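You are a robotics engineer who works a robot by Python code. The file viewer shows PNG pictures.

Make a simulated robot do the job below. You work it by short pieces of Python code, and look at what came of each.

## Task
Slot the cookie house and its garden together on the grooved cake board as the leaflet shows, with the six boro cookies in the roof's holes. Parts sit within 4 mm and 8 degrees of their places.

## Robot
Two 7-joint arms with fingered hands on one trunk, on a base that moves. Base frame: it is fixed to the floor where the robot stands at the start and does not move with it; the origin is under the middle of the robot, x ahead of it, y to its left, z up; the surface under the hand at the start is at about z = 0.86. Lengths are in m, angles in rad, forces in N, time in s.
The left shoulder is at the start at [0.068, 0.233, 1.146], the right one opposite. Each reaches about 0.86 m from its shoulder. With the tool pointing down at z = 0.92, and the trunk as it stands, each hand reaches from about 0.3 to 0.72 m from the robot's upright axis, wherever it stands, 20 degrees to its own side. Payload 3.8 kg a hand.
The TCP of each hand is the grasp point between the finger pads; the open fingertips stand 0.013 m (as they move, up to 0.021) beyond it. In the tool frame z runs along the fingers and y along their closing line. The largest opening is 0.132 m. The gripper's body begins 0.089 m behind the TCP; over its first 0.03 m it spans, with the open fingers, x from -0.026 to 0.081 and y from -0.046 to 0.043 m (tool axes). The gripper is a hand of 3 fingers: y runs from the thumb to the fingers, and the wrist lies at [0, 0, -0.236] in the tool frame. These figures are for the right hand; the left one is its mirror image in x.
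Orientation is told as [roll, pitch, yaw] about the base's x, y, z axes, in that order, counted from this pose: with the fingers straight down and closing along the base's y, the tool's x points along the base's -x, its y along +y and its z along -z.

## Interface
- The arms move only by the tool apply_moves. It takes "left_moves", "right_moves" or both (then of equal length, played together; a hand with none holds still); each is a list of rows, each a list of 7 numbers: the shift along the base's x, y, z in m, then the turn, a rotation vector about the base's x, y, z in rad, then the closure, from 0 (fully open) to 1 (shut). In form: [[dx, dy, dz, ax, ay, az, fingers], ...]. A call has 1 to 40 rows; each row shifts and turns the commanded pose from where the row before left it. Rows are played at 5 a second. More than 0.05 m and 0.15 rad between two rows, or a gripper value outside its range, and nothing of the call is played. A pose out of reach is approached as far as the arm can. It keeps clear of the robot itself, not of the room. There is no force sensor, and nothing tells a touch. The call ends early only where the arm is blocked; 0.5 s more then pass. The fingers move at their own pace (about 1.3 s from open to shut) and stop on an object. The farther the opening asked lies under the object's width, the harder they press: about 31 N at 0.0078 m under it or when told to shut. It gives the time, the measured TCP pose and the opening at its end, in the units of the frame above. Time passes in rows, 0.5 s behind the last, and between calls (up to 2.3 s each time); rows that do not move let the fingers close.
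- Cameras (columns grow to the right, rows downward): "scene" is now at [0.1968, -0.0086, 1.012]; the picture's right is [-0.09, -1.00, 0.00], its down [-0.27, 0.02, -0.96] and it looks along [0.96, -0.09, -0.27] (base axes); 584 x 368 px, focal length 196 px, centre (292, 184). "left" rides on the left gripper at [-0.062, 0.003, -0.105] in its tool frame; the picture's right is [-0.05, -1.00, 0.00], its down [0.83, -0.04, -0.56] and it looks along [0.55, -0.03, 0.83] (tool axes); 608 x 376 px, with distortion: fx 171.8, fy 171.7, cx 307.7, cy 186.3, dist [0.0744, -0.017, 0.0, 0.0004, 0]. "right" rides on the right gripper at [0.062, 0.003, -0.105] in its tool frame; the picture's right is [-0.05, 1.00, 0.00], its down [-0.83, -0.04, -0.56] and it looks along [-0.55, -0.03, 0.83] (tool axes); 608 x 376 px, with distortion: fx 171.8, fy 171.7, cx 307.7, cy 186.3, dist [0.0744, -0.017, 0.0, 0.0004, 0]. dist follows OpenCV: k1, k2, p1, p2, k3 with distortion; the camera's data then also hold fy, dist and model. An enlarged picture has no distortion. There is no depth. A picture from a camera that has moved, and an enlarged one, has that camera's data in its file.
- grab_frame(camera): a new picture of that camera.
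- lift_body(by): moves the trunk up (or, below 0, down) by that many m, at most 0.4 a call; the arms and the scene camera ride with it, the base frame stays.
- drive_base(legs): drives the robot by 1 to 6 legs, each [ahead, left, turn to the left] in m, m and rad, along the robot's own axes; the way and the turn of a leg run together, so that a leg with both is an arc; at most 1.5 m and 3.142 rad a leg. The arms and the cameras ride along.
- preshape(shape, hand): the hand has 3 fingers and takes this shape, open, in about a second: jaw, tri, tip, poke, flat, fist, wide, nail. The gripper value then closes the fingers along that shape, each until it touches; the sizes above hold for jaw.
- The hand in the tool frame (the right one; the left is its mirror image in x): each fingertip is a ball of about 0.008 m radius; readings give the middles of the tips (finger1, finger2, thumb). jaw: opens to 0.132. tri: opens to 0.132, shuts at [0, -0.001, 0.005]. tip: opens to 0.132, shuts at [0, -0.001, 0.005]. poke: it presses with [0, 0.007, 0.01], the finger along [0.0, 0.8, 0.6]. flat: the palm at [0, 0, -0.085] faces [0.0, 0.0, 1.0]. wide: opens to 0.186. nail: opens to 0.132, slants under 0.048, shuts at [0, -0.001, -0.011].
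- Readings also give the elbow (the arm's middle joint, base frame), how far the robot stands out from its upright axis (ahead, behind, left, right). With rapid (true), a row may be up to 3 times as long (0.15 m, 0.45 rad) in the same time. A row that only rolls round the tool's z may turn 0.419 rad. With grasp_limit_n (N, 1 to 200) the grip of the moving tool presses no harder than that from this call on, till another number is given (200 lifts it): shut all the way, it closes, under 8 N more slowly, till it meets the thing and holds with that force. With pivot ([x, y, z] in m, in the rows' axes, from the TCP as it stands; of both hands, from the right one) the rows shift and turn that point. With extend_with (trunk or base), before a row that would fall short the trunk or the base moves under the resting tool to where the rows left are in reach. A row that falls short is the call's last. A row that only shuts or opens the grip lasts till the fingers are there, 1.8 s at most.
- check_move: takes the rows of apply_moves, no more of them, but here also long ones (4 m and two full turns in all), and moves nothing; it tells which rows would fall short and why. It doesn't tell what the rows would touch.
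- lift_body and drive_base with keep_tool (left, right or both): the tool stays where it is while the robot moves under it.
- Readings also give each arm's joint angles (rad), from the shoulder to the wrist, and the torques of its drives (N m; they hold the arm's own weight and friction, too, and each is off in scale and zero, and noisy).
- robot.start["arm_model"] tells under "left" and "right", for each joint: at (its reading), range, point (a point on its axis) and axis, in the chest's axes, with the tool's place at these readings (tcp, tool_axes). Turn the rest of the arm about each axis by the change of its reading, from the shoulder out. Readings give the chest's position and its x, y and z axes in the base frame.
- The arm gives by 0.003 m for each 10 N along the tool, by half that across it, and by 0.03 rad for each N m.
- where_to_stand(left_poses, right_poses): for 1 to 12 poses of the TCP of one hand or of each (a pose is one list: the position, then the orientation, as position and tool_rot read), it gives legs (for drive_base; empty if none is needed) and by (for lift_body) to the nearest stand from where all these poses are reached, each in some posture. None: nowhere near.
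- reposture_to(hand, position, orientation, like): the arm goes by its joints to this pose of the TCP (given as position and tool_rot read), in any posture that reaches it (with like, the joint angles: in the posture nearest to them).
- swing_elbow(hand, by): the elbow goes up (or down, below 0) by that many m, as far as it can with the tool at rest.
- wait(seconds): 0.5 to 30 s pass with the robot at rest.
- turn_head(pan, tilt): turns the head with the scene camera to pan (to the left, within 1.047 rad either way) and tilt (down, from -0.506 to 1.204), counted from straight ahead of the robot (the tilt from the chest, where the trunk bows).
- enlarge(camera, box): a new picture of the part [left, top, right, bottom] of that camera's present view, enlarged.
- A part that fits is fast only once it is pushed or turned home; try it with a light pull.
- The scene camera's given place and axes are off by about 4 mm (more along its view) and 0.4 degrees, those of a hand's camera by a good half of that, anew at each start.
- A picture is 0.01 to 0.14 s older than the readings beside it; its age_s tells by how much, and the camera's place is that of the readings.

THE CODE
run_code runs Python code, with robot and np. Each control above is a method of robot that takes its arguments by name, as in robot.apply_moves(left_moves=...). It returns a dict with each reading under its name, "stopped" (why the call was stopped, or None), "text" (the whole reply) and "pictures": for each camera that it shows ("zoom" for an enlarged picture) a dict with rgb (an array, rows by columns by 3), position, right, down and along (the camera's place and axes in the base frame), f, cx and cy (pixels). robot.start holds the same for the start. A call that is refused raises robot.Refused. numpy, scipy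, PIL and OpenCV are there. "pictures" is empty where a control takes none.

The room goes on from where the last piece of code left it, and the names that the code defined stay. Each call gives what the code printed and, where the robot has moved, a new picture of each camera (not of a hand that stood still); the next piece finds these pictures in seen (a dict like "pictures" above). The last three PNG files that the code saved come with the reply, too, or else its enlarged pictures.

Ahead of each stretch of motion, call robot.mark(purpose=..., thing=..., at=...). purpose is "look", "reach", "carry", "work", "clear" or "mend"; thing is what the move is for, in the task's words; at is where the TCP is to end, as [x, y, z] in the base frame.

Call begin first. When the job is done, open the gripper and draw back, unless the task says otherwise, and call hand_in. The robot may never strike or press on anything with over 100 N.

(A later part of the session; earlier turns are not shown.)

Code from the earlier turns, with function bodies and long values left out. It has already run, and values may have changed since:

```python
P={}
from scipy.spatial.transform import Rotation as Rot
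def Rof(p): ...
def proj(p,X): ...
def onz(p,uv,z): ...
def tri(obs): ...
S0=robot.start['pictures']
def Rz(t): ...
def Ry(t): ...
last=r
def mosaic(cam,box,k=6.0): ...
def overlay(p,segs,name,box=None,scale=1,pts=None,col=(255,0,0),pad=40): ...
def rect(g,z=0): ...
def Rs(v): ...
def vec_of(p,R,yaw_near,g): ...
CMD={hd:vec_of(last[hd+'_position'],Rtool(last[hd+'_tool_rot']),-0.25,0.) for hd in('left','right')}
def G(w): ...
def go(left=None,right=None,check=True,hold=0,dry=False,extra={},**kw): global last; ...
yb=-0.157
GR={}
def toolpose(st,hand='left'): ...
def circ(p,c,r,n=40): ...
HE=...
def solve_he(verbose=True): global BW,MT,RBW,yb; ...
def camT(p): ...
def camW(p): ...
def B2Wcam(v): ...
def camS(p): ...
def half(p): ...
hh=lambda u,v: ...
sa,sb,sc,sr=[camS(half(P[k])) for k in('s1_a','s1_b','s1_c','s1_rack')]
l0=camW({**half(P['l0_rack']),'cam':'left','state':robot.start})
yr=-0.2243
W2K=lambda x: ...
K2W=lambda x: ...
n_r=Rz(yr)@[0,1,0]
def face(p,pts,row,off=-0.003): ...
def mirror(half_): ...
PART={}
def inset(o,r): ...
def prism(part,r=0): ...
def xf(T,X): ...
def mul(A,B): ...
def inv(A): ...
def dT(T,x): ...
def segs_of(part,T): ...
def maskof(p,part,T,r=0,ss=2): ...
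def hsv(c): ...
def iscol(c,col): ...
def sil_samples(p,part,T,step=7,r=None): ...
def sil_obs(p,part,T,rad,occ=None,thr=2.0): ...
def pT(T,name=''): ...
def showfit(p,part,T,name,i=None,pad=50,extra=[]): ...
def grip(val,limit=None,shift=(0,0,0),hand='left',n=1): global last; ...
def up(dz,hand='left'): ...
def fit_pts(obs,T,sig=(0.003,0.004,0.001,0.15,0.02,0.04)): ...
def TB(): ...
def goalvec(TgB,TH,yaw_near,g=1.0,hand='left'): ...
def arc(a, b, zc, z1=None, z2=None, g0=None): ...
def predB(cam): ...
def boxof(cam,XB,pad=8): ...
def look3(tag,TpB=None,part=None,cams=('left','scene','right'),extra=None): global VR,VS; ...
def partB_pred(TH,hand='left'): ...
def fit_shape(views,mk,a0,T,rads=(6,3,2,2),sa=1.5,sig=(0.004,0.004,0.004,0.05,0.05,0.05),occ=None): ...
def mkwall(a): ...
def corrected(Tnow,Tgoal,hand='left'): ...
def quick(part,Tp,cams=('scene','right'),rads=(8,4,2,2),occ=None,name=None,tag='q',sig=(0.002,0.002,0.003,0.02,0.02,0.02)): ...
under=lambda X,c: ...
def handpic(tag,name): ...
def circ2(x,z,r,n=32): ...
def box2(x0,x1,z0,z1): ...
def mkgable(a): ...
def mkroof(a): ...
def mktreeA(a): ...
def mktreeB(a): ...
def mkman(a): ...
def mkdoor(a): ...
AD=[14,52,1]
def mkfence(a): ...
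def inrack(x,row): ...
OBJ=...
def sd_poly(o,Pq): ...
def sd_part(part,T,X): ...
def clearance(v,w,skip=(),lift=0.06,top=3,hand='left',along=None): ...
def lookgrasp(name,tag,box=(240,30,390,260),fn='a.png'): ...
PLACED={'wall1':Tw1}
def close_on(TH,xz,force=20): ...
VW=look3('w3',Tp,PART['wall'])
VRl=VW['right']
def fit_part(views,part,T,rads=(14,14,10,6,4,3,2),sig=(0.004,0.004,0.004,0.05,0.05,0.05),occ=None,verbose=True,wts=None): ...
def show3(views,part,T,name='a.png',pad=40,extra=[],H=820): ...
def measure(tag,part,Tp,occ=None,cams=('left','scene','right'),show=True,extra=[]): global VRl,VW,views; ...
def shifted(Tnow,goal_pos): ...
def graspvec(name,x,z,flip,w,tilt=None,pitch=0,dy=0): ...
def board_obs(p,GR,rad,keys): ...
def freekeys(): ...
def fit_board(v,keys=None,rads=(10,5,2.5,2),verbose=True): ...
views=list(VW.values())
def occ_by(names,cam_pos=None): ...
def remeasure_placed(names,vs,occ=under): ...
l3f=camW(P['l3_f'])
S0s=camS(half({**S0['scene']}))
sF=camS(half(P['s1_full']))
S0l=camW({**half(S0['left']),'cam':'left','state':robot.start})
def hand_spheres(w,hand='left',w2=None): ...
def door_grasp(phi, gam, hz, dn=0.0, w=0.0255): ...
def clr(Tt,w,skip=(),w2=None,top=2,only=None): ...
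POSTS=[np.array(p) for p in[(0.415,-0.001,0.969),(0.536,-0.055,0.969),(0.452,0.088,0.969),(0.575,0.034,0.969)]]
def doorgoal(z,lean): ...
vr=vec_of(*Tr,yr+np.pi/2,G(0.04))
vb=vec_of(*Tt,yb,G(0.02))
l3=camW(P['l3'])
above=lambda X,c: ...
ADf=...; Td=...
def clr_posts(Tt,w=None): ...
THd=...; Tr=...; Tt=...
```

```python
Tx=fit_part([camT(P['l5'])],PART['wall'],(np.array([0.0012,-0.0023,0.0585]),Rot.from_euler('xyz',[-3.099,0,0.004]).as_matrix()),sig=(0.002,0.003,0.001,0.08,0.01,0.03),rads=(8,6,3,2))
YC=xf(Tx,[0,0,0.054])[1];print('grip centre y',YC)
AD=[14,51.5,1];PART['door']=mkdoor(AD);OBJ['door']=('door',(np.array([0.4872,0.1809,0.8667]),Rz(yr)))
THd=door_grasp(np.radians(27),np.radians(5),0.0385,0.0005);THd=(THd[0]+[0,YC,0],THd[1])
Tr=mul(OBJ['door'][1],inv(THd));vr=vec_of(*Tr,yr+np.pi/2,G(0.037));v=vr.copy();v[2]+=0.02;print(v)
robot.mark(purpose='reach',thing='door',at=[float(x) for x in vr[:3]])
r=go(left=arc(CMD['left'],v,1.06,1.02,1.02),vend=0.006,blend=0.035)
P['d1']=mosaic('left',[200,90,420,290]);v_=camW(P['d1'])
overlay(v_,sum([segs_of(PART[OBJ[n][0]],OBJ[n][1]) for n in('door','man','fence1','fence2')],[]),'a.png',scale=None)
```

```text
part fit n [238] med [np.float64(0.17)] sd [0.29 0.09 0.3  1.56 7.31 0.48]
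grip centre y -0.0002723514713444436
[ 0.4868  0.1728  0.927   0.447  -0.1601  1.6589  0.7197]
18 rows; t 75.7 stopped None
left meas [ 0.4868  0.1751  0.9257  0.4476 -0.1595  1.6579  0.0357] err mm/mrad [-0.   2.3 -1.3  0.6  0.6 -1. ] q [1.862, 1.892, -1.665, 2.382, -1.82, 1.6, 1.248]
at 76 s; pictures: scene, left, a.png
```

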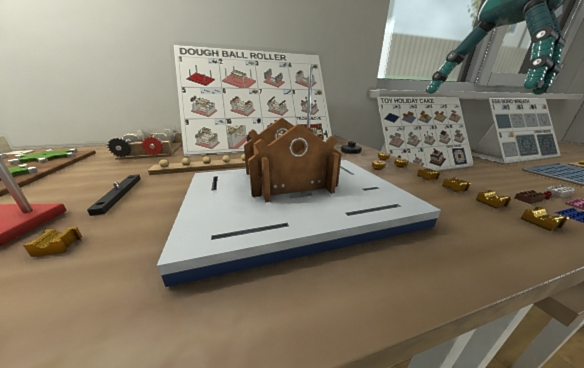

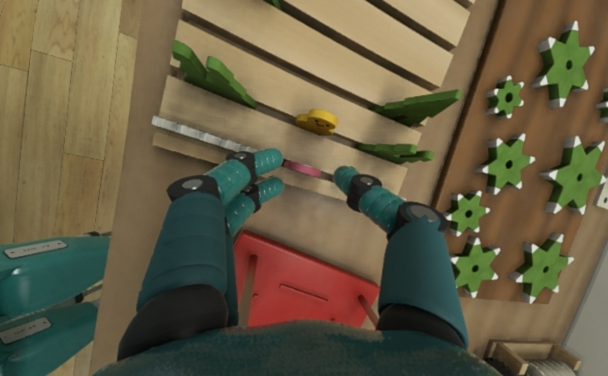

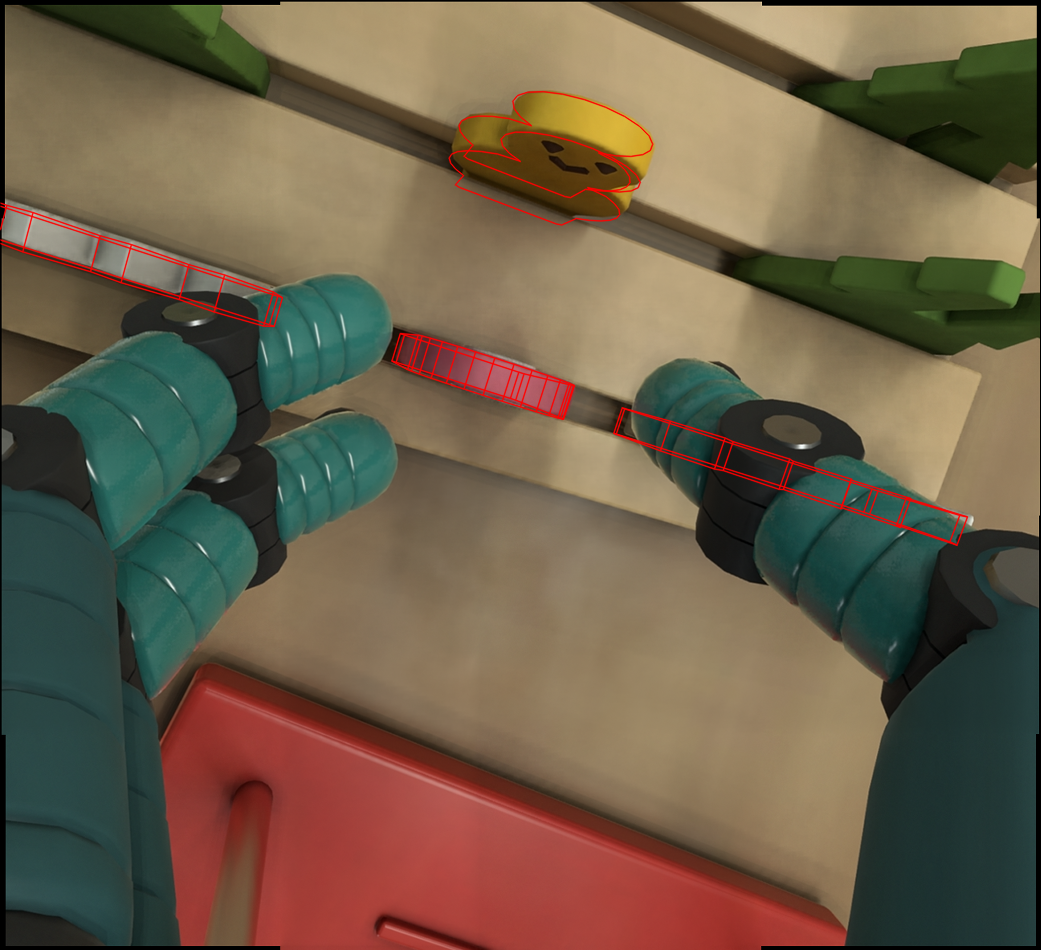

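```python
def door_in_tool(tag):
    v_=camT(P[tag]);T0=mul(inv(toolpose(P[tag]['state'])),OBJ['door'][1])
    T1=fit_part([v_],PART['door'],T0,sig=(0.003,0.003,0.0003,0.002,0.002,0.004),rads=(10,6,3,2));return v_,T1
v_,T1=door_in_tool('d1')
Tdw=mul(toolpose(last),T1);pT(Tdw,'door world')
Tr=mul(Tdw,inv(THd));want=vec_of(*Tr,CMD['left'][5],CMD['left'][6])
meas=vec_of(*toolpose(last),CMD['left'][5],0)
v=CMD['left'].copy();v[:3]+=want[:3]-meas[:3];print((v-CMD['left'])*1000)
r=go(left=[v],vstart=0.004,vend=0.004,vmax=0.008)
P['d2']=mosaic('left',[240,120,380,230]);v_,T1=door_in_tool('d2');pT(T1);pT(THd)
tips=np.array([[-0.0122,0.008+0.0178,0.0054],[0.0122,0.008+0.0178,0.0054],[0,-0.008-0.0178,0.0044]])+[0,YC,0]
overlay(v_,segs_of(PART['door'],T1)+[circ(v_,c,0.008) for c in tips],'a.png',scale=None)
cl=np.array([[-0.0122,0.008+0.0127,0.0054],[0,-0.008-0.0127,0.0044]])+[0,YC,0];print('closed tips in door frame',xf(inv(T1),cl)*1000)
```

```text
part fit n [67] med [np.float64(0.27)] sd [0.14 0.12 0.44 2.49 2.72 4.34]
door world pos mm [487.67 181.07 866.66] rpy mrad [  -0.2   -0.1 -224.3]
[  0.4816  -2.1327 -18.7623   0.       0.       0.       0.    ]
3 rows; t 76.7 stopped None
left meas [ 0.4862  0.1714  0.9071  0.4478 -0.1591  1.6589  0.0357] err mm/mrad [-1.1  0.7 -1.1  0.8  1.1 -0. ] q [1.82, 1.861, -1.684, 2.382, -1.861, 1.567, 1.292]
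part fit n [91] med [np.float64(0.45)] sd [0.21 0.11 0.46 2.82 3.   6.6 ]
 pos mm [ 7.94  6.14 40.44] rpy mrad [ 2681.6   -58.6 -1255.9]
 pos mm [ 9.46  6.97 39.37] rpy mrad [ 2669.7   -54.6 -1245.2]
closed tips in door frame [[-21.842   -1.8206  36.8367]
 [ 21.1683  -2.292   40.5369]]
at 77 s; pictures: scene, left, a.png
```

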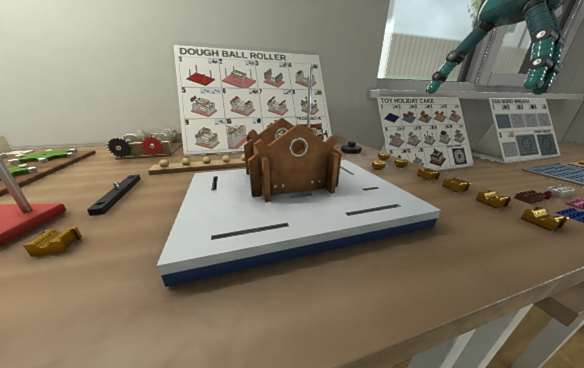

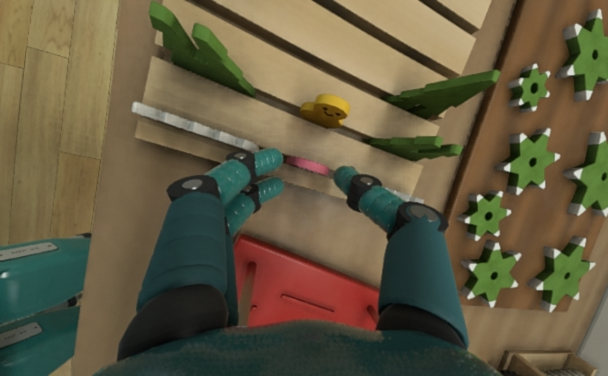

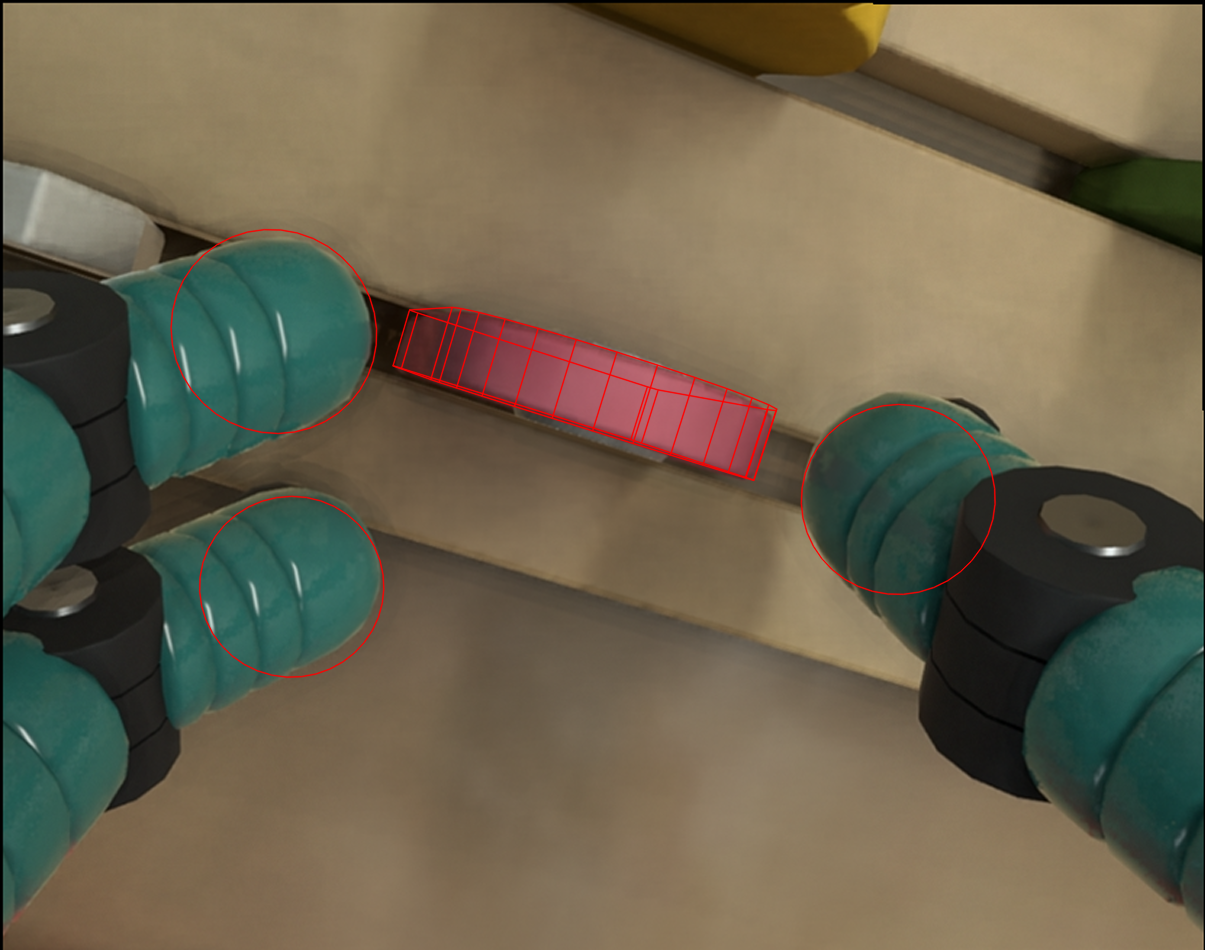

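```python
r=grip(G(0.030),20,shift=0.0011*n_r)
P['d3']=mosaic('left',[240,120,380,230]);v_,T1=door_in_tool('d3');pT(T1)
w_=r['left_width'];tips=np.array([[-0.0122,0.008+w_/2,0.0054],[0.0122,0.008+w_/2,0.0054],[0,-0.008-w_/2,0.0044]])+[0,YC,0]
overlay(v_,segs_of(PART['door'],T1)+[circ(v_,c,0.008) for c in tips],'a.png',scale=None)
print('closed tips in door frame',xf(inv(T1),cl)*1000)
```

```text
t 77.5 stopped None
left meas [ 0.4871  0.1718  0.9057  0.4465 -0.1611  1.6568  0.03  ] err mm/mrad [-0.4  0.1 -2.5 -0.4 -0.9 -2.2] q [1.819, 1.862, -1.684, 2.379, -1.862, 1.564, 1.286]
[[-0.0118, 0.0228, 0.0055], [0.012, 0.0223, 0.0064], [-0.0001, -0.0226, 0.004]]
part fit n [80] med [np.float64(0.41)] sd [0.67 0.1  1.93 2.8  3.   4.07]
 pos mm [10.35  7.25 40.8 ] rpy mrad [ 2667.2   -55.8 -1247.4]
closed tips in door frame [[-21.6029  -0.35    38.3231]
 [ 21.4052  -0.4912  42.0759]]
at 77 s; pictures: scene, left, a.png
```

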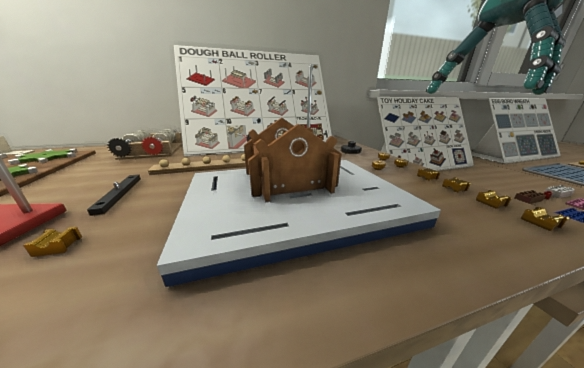

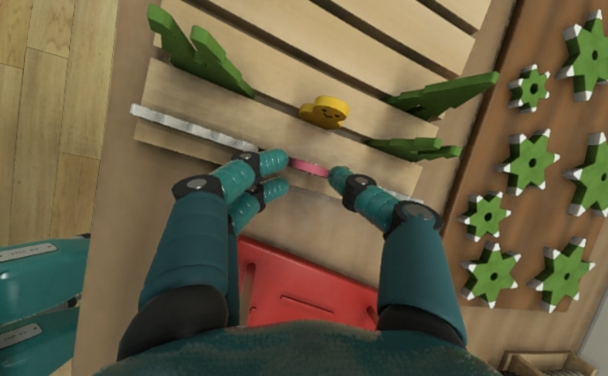

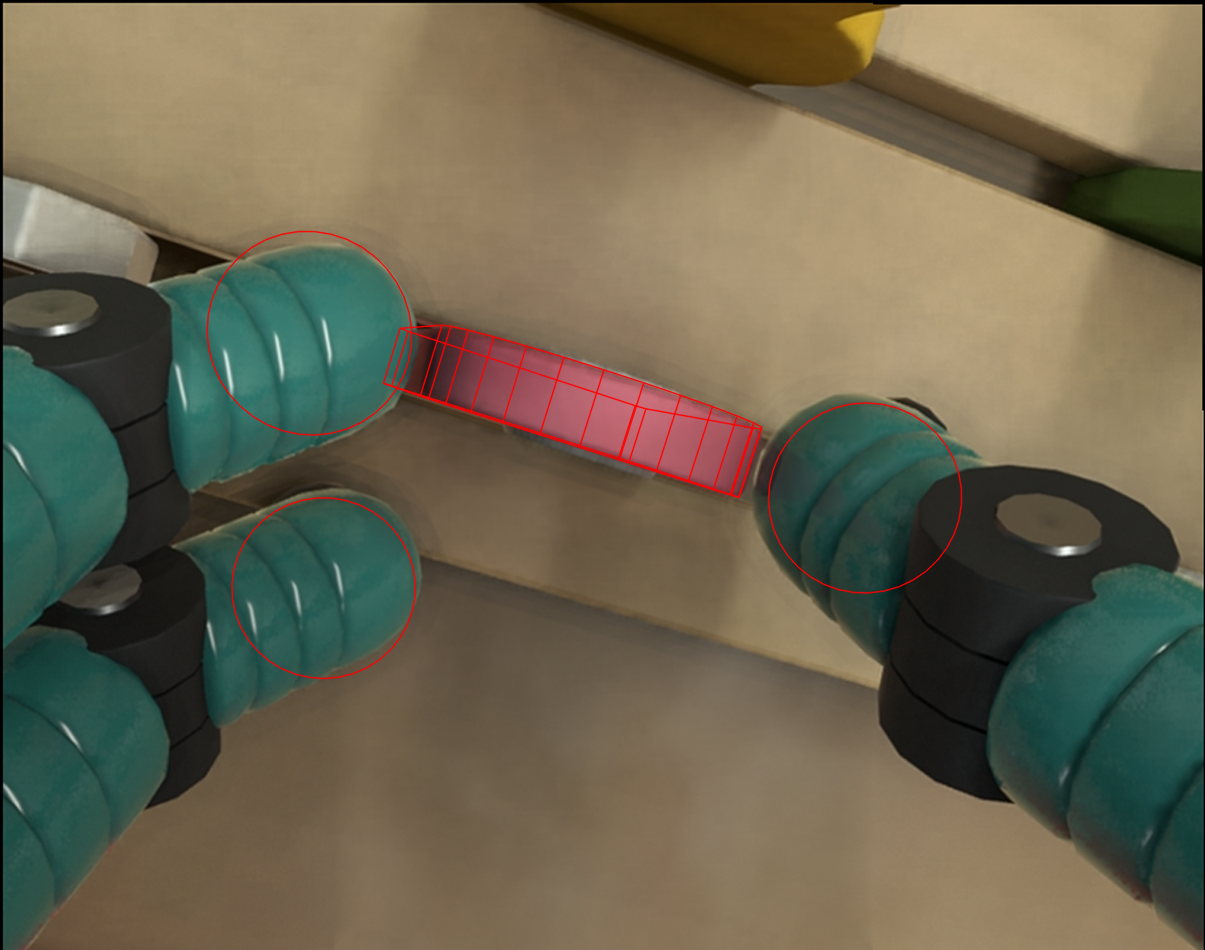

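```python
r=grip(G(0.0225),15,n=2)
robot.mark(purpose='carry',thing='door',at=[0.408,-0.355,0.92])
r=go(left=[up(0.02)],vstart=0.003,vend=0.006,vmax=0.008);print(r['left_fingertips'])
P['d4']=mosaic('left',[240,120,380,230]);v_=camT(P['d4'])
TH=fit_part([v_],PART['door'],T1,sig=(0.002,0.002,0.001,0.1,0.03,0.05),rads=(14,10,6,3,2));pT(TH)
tips=np.array(r['left_fingertips']);print(xf(inv(TH),tips)*1000)
overlay(v_,segs_of(PART['door'],TH),'a.png',scale=None)
```

```text
t 78.8 stopped None
left meas [ 0.4872  0.1718  0.9061  0.4469 -0.1587  1.66    0.0219] err mm/mrad [-0.3  0.1 -2.1 -0.   1.4  1.1] q [1.82, 1.862, -1.684, 2.379, -1.862, 1.566, 1.286]
[[-0.0121, 0.021, 0.0048], [0.0114, 0.0112, 0.0026], [-0.0008, -0.0182, 0.0035]]
3 rows; t 79.9 stopped None
left meas [ 0.4877  0.1721  0.9266  0.4487 -0.1604  1.6575  0.0233] err mm/mrad [ 0.2  0.4 -1.6  1.7 -0.3 -1.4] q [1.852, 1.89, -1.642, 2.381, -1.812, 1.607, 1.248]
[[-0.0121, 0.021, 0.0048], [0.0122, 0.0144, 0.0042], [-0.0008, -0.0182, 0.0035]]
part fit n [81] med [np.float64(0.46)] sd [ 1.52  0.09  1.27  2.21 38.72  5.98]
 pos mm [10.58  8.4  40.36] rpy mrad [ 2667.3   -42.2 -1220.4]
[[-21.1004  -0.7447  38.6231]
 [ -6.5986 -19.588   30.3142]
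 [ 19.5055   0.4061  42.605 ]]
at 80 s; pictures: scene, left, a.png
```

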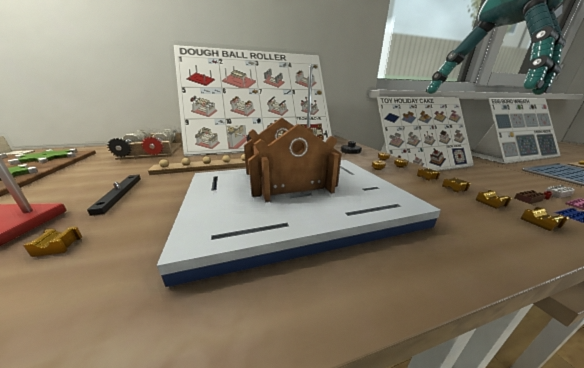

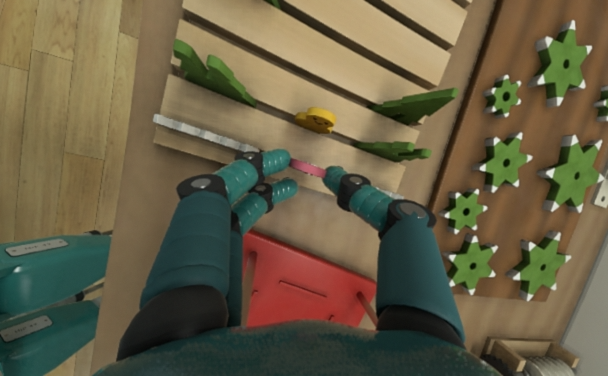

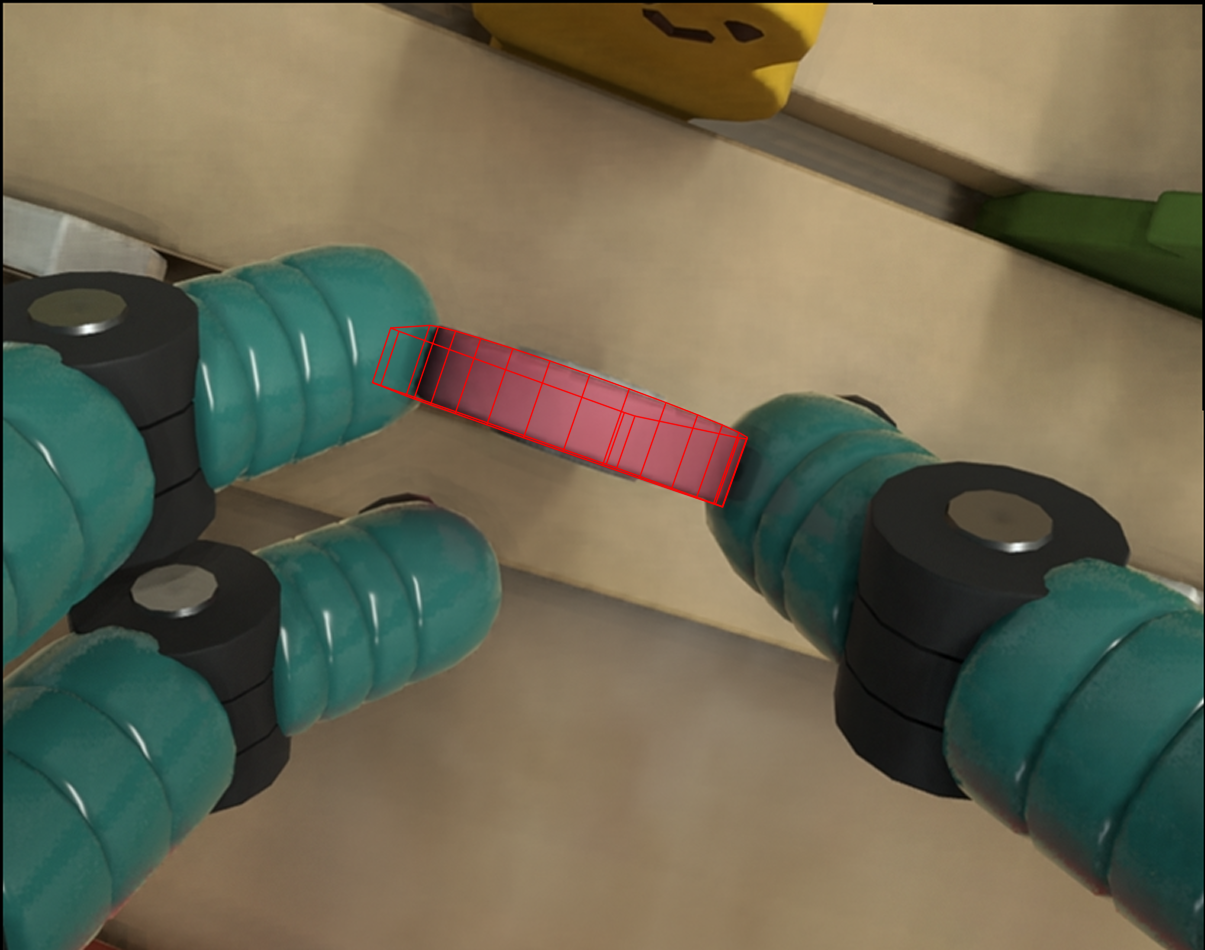

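```python
del OBJ['door']
Tg=doorgoal(0.014,np.radians(5));Tg=(Tg[0]+[-0.009,0,0],Tg[1])
v=goalvec(Tg,TH,yb,g=CMD['left'][6]);print(v,clearance(v,0.025,lift=0.1))
wp=arc(CMD['left'],v,1.055,1.03,1.03)
r=go(left=wp,vstart=0.006,vend=0.005,blend=0.04,vmax=0.04,wmax=0.12)
Tp=partB_pred(TH);pT(Tp);print(r['left_fingertips'])
T_=measure('d5',PART['door'],Tp)
```

```text
[ 0.3988 -0.3553  0.9394 -0.1318 -0.5472  0.181   0.8295] [(10.5, 'wall1'), (10.6, 'wall2'), (12.0, 'gable2')]
21 rows; t 84.6 stopped None
left meas [ 0.3982 -0.3537  0.9379 -0.1328 -0.5467  0.1804  0.0221] err mm/mrad [-0.6  1.6 -1.5 -1.   0.5 -0.6] q [2.206, 0.401, -1.539, 2.065, -1.89, 1.548, 1.037]
 pos mm [-32.81   1.45  12.48] rpy mrad [   86.9    -0.7 -1571.6]
[[-0.0118, 0.0197, 0.0061], [0.0118, 0.0182, 0.0059], [-0.0003, -0.0209, 0.0043]]
board fit: med 0.128 inl 511 / 561
left cam shift mm [-1.5   0.18  0.2 ]
board fit: med 0.051 inl 708 / 712
scene cam shift mm [ 0.01 -0.08  0.68]
board fit: med 0.04 inl 307 / 307
right cam shift mm [-0.74 -0.41  0.59]
part fit n [56, 8] med [np.float64(0.05), np.float64(0.39)] sd [ 0.23  0.37  0.26  9.69  6.63 16.76]
others pos mm [-31.53   0.78  13.24] rpy mrad [  131.7   -10.2 -1559.3]
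part fit n [52, 58, 5] med [np.float64(0.46), np.float64(0.21), np.float64(1.65)] sd [ 0.15  0.16  0.15  3.81  7.05 10.48]
ALL pos mm [-30.84   0.42  13.01] rpy mrad [  136.8   -13.4 -1541.9]
at 85 s; pictures: scene, left, a.png
```

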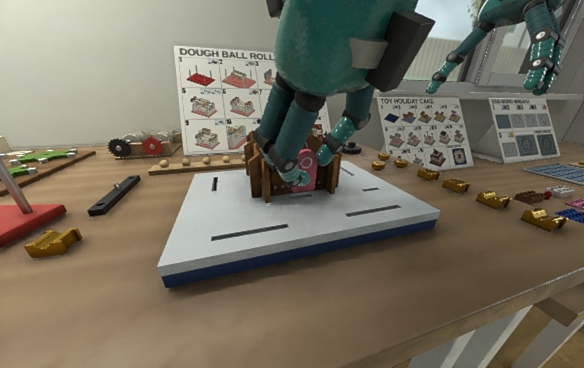

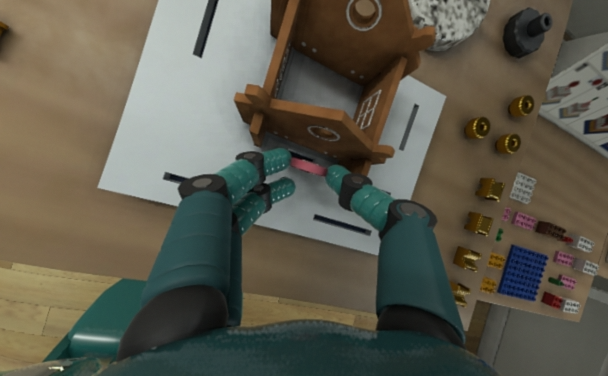

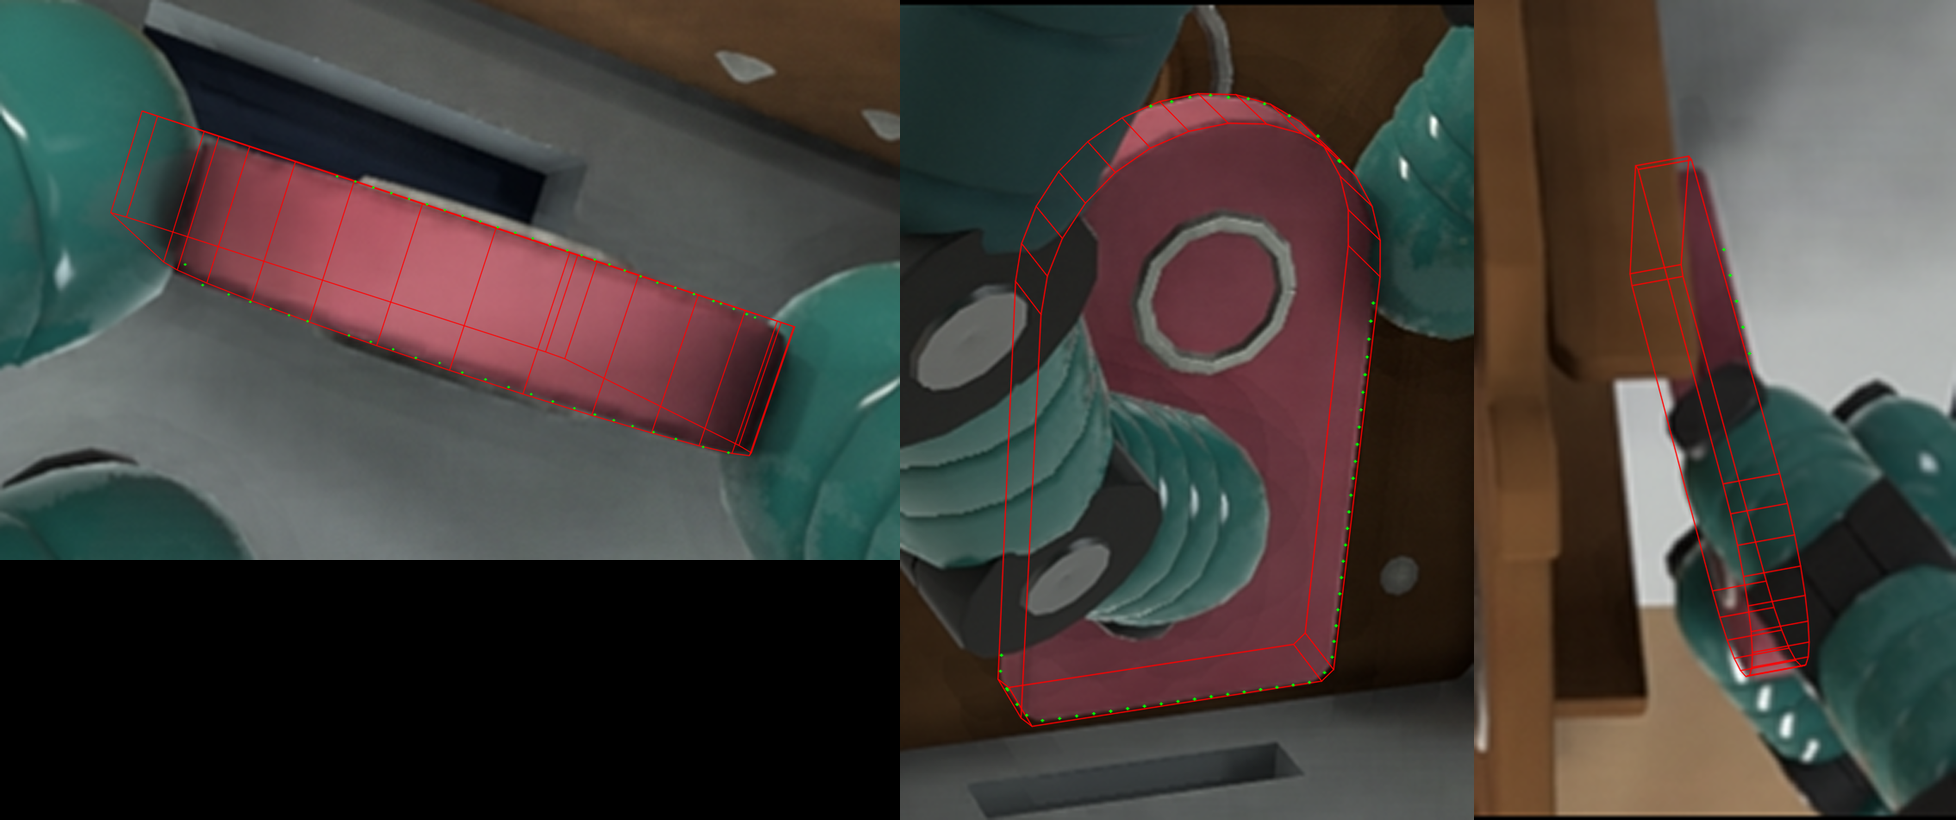

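```python
def mkdoor(a):
    L,H,c=a
    ar=[(L*np.cos(t),H-L+L*np.sin(t)) for t in np.linspace(0,np.pi/2,7)];ar[-1]=(0,H)
    return dict(o=mirror([(L-c,0),(L,c)]+ar),t=0.006,holes=[],col='pink')
for lean in(0.08,0.11,0.14):
    T0=(np.array([-0.0345+0.039*0+lean*0.025,0.0008,0.0132]),Ry(-lean)@Rz(-np.pi/2+0.02))
    a_,T2=fit_shape(views,mkdoor,AD,T0,rads=(8,6,4,3,2));pT(T2)
    print([np.abs(((proj(p,xf(T2,X))-Q)*N).sum(1)+Rp).mean().round(2) for p,(X,N,Q,Rp) in zip(views,fit_part.OB)])
overlay(views[2],segs_of(mkdoor(a_),T2)+segs_of(PART['wall'],PLACED['wall2']),'a.png',box=np.r_[proj(views[2],xf(T2,[[0,0,0.025]]))[0]-90,proj(views[2],xf(T2,[[0,0,0.025]]))[0]+90],scale=5)
overlay(views[2],[],'b.png',box=np.r_[proj(views[2],xf(T2,[[0,0,0.025]]))[0]-90,proj(views[2],xf(T2,[[0,0,0.025]]))[0]+90],scale=5)
```

```text
shape n [58, 58, 5] med 0.25 
 a [13.81 50.35  1.16] 
 sd [0.09 0.15 0.33]
 pos mm [-33.52   1.42  14.15] rpy mrad [   85.7    10.6 -1544.8]
[np.float64(0.42), np.float64(0.3), np.float64(1.61)]
shape n [53, 58, 7] med 0.1 
 a [13.9  50.98  1.38] 
 sd [0.09 0.17 0.27]
 pos mm [-32.26   0.97  13.56] rpy mrad [  109.7    -0.1 -1541.4]
[np.float64(0.23), np.float64(0.2), np.float64(0.23)]
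shape n [52, 55, 5] med 0.21 
 a [13.96 51.82  1.44] 
 sd [0.13 0.14 0.45]
 pos mm [-30.66   0.36  12.8 ] rpy mrad [  139.3   -12.1 -1551. ]
[np.float64(0.57), np.float64(0.24), np.float64(1.58)]
at 85 s; pictures: a.png, b.png
```

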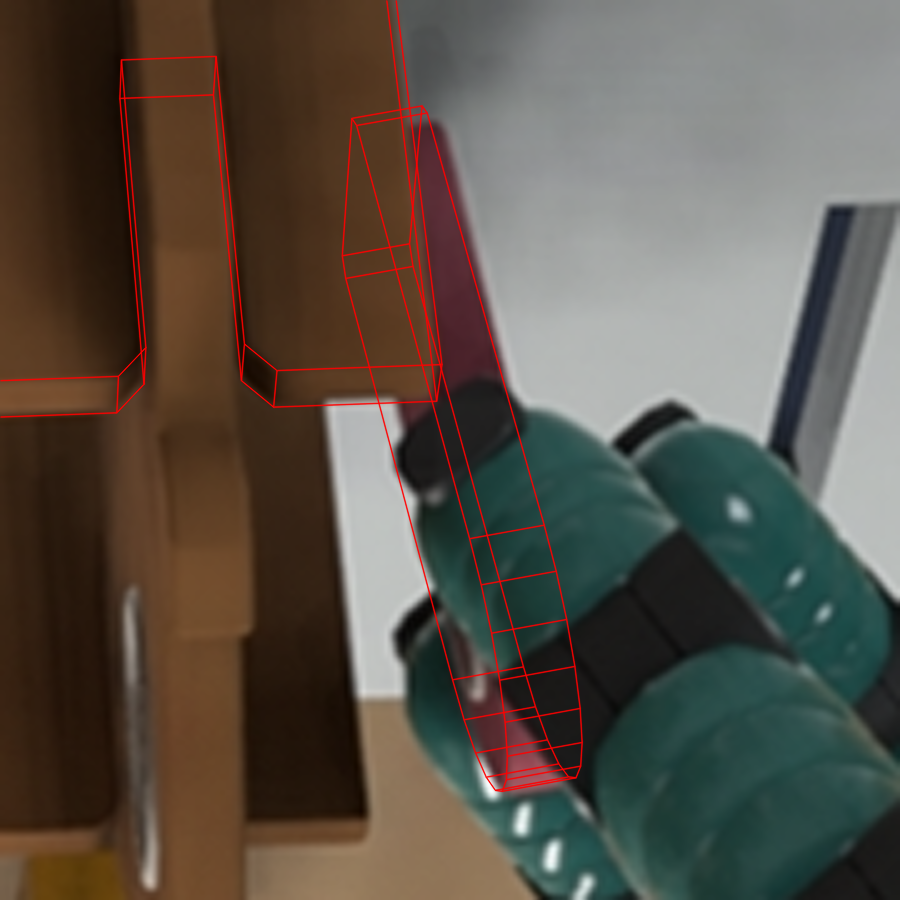

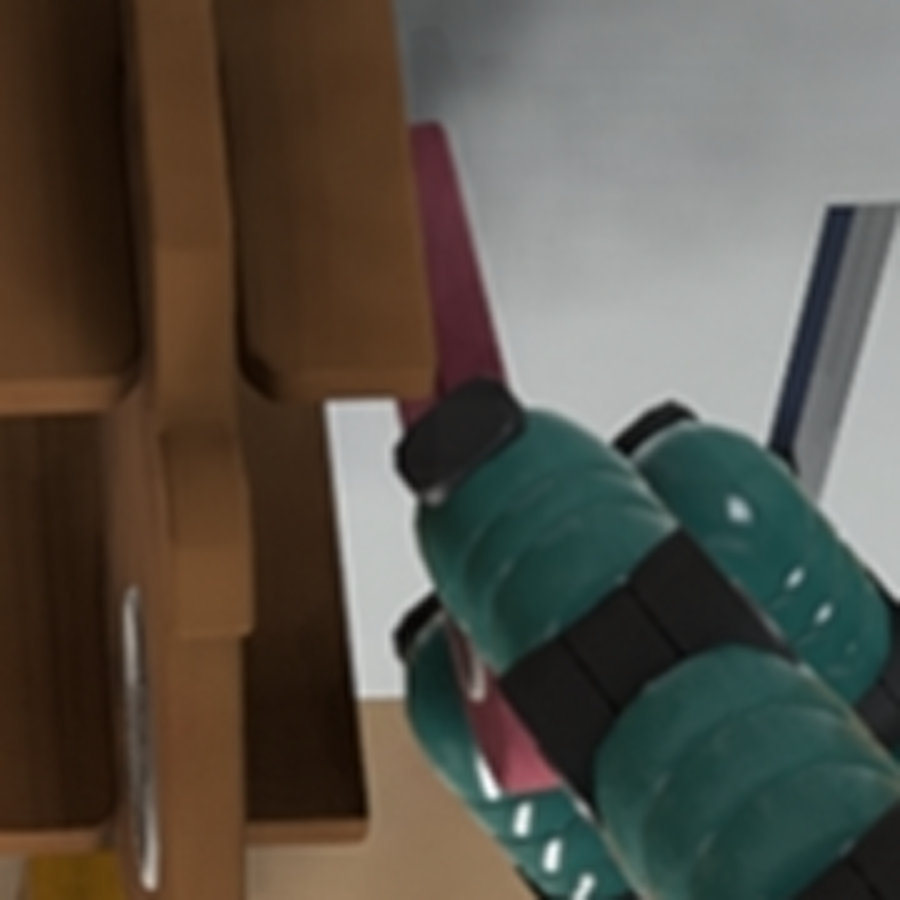

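```python
AD=[13.95,51,1.4];PART['door']=mkdoor(AD)
T_=fit_part(views,PART['door'],(np.array([-0.03226,0.00097,0.01356]),Rot.from_euler('xyz',[0.1097,0,-1.5414]).as_matrix()),rads=(3,2,2));pT(T_)
def inhand_vis(T,vl):  # part pose in the tool frame, by the left camera's own pose
    Rv=Rof(vl).T@MT['left'][1];tv=vl['position']-Rv@MT['left'][0];return mul(inv((tv,Rv)),T)
def toolB_vis(vl):
    Rv=Rof(vl).T@MT['left'][1];return (vl['position']-Rv@MT['left'][0],Rv)
TH=inhand_vis(T_,VW['left']);pT(TH,'in hand')
for z in(0.0015,-0.004):
    Tt=mul(mul(TB(),doorgoal(z,0.085)),inv(TH));print(z,clr(Tt,0.025,top=3),clr(Tt,0.032,top=3))
Tg=doorgoal(0.0015,0.085)
r=go(left=[corrected(T_,doorgoal(0.005,0.085)),corrected(T_,Tg)],vstart=0.003,vend=0.002,vmax=0.005,blend=0.003)
def measure2(tag,part,TH,Tp,sig=(0.001,0.001,0.001,0.008,0.01,0.015),occ=None,cams=('left','scene','right'),rads=(6,4,3,2),extra=[]):
    global VW,VRl,views
    VW=look3(tag,Tp,part,cams);views=list(VW.values())
    if 'right' in VW: VRl=VW['right']
    HE.append(('left',P[tag+'left']['state'],VW['left'],1.0))
    T0=mul(toolB_vis(VW['left']),TH);pT(T0,'by hand')
    T=fit_part(views,part,T0,rads=rads,occ=occ,sig=np.array(sig)*0.3);pT(T,'ALL');show3(views,part,T,extra=extra,H=700);return T
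T_=measure2('d6',PART['door'],TH,Tg,extra=[rect(GR['door'])])
```

```text
part fit n [51, 56, 7] med [np.float64(0.11), np.float64(0.08), np.float64(0.13)] sd [0.16 0.23 0.13 4.82 6.18 7.44]
 pos mm [-32.19   0.97  13.54] rpy mrad [  111.1    -1.2 -1541.4]
in hand pos mm [ 8.79  6.71 40.75] rpy mrad [ 2692.9   -55.7 -1246.7]
0.0015 [(1.8, 'wall1', 5), (4.9, 'gable2', 67), (5.0, 'wall2', 50)] [(0.7, 'wall1', 4), (2.0, 'wall2', 50), (3.8, 'gable2', 67)]
-0.004 [(1.8, 'wall1', 5), (3.4, 'wall2', 52), (4.9, 'gable2', 67)] [(0.6, 'wall2', 51), (0.8, 'wall1', 4), (3.8, 'gable2', 67)]
4 rows; t 85.7 stopped None
left meas [ 0.409  -0.3563  0.9263 -0.1423 -0.5244  0.1578  0.0208] err mm/mrad [ 0.3  1.3 -1.3  0.1 -6.8  5.7] q [2.175, 0.421, -1.557, 2.044, -1.92, 1.504, 0.979]
board fit: med 0.177 inl 475 / 550
left cam shift mm [-0.85  0.4   0.18]
board fit: med 0.046 inl 668 / 670
scene cam shift mm [-0.01 -0.05 -0.01]
board fit: med 0.038 inl 308 / 309
right cam shift mm [-0.91 -0.71  0.67]
by hand pos mm [-21.56  -0.48   1.73] rpy mrad [   89.9    -4.1 -1566.7]
part fit n [52, 48, 0] med [np.float64(0.32), np.float64(0.09), None] sd [0.13 0.17 0.12 3.26 3.9  8.31]
ALL pos mm [-21.42  -0.7    1.48] rpy mrad [   89.7    -4.5 -1563.9]
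at 86 s; pictures: scene, left, a.png
```

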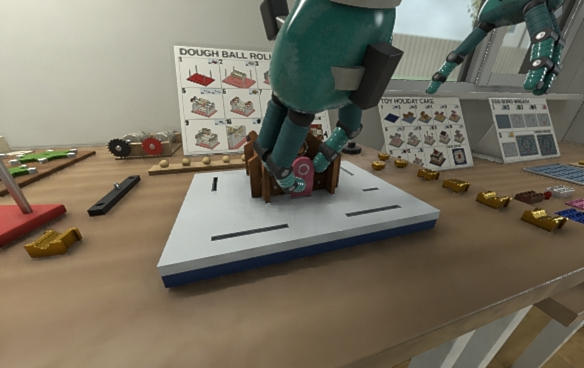

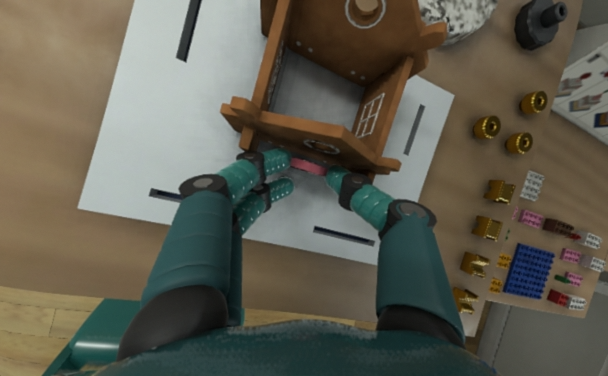

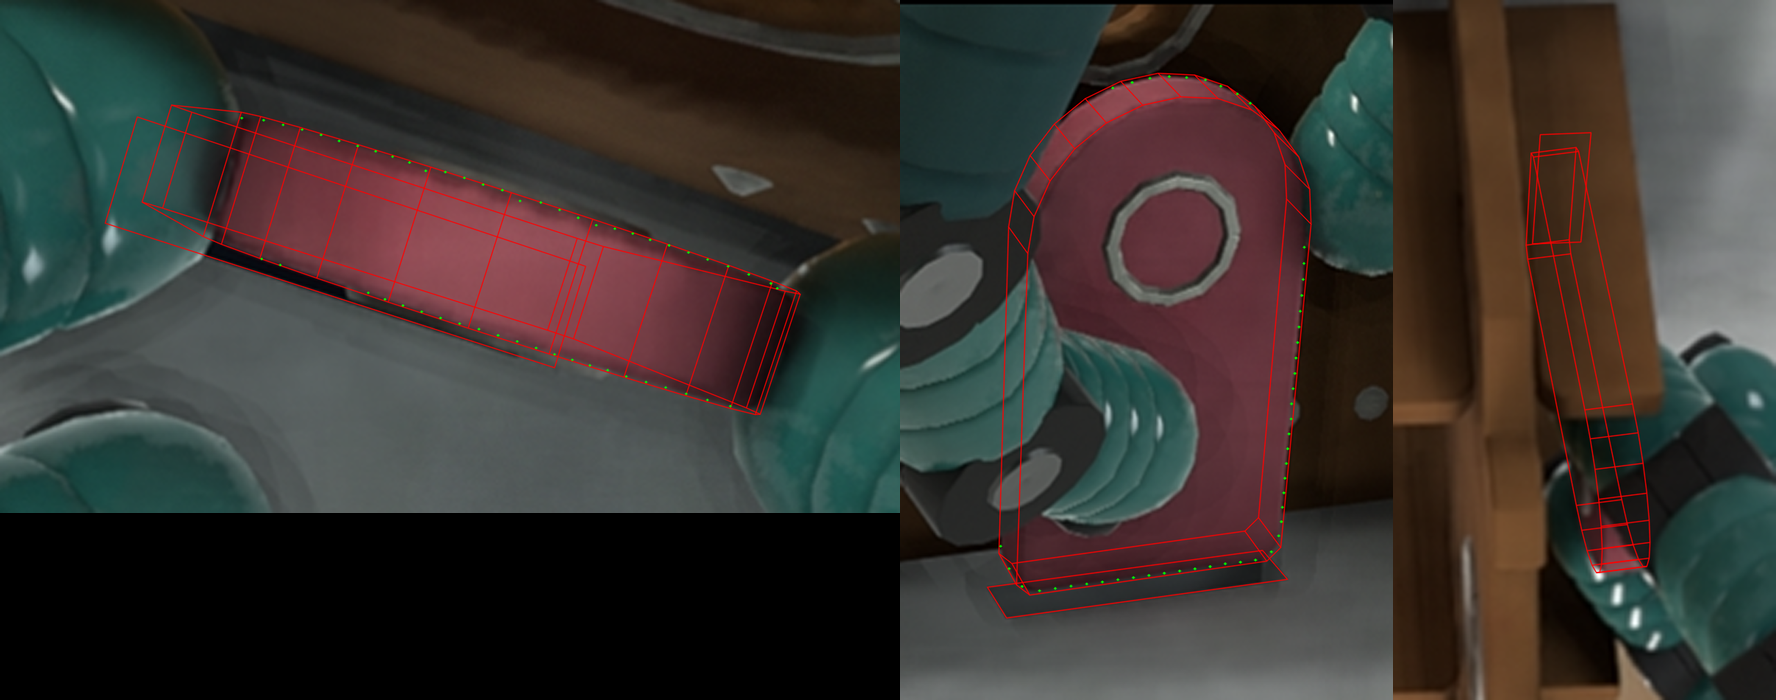

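```python
r=go(left=[shifted(T_,[-0.0229,-0.0001,0.0012])],vstart=0.001,vend=0.001,vmax=0.001)
T_=measure2('d7',PART['door'],TH,Tg,extra=[rect(GR['door'])],cams=('left','scene'))
```

```text
2 rows; t 86.3 stopped None
left meas [ 0.4077 -0.3559  0.9268 -0.1444 -0.5247  0.1573  0.0208] err mm/mrad [ 0.4  0.9 -0.6 -2.  -7.1  5.2] q [2.175, 0.421, -1.555, 2.046, -1.92, 1.506, 0.983]
board fit: med 0.172 inl 469 / 530
left cam shift mm [-0.41  0.43 -0.22]
board fit: med 0.044 inl 665 / 669
scene cam shift mm [0.03 0.1  0.01]
by hand pos mm [-22.41  -0.13   1.8 ] rpy mrad [   90.5    -4.5 -1565.9]
part fit n [58, 52] med [np.float64(0.3), np.float64(0.11)] sd [0.15 0.28 0.15 5.67 4.17 8.13]
ALL pos mm [-22.3   -0.3    1.55] rpy mrad [   89.3    -5.4 -1561.9]
at 86 s; pictures: scene, a.png
```

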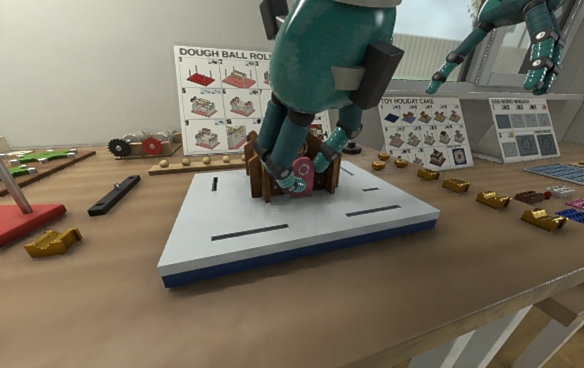

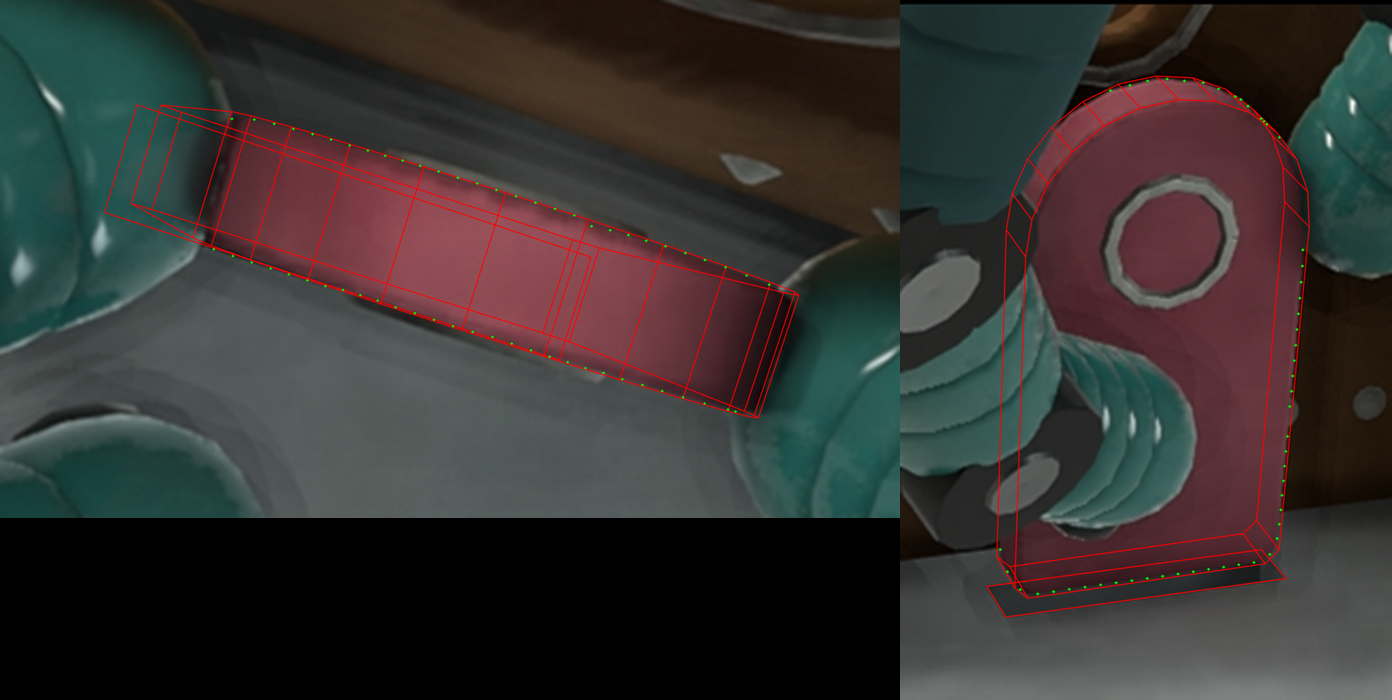

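```python
r=go(left=[shifted(T_,[-0.0230,-0.0001,0.0003]),shifted(T_,[-0.0232,0.0,-0.0012]),shifted(T_,[-0.0231,0.0,-0.003])],vstart=0.001,vend=0.0015,vmax=0.0015,blend=0.0003)
T_=measure2('d8',PART['door'],TH,doorgoal(-0.003,0.085),extra=[rect(GR['door'])],cams=('left','scene'),occ=under)
```

```text
4 rows; t 87.3 stopped None
left meas [ 0.4066 -0.3563  0.9211 -0.1411 -0.5221  0.1576  0.0208] err mm/mrad [ 0.   0.  -1.7  1.3 -4.5  5.5] q [2.166, 0.415, -1.564, 2.049, -1.93, 1.504, 0.991]
board fit: med 0.195 inl 458 / 522
left cam shift mm [-0.8   1.57  0.4 ]
board fit: med 0.046 inl 665 / 669
scene cam shift mm [-0.02  0.01  0.01]
by hand pos mm [-23.5    0.26  -3.22] rpy mrad [   90.4    -3.8 -1566.4]
part fit n [57, 33] med [np.float64(0.22), np.float64(0.15)] sd [ 0.21  0.61  0.15 12.77  4.62  5.49]
ALL pos mm [-22.87   0.23  -3.39] rpy mrad [  103.9    -3.3 -1566. ]
at 87 s; pictures: scene, left, a.png
```

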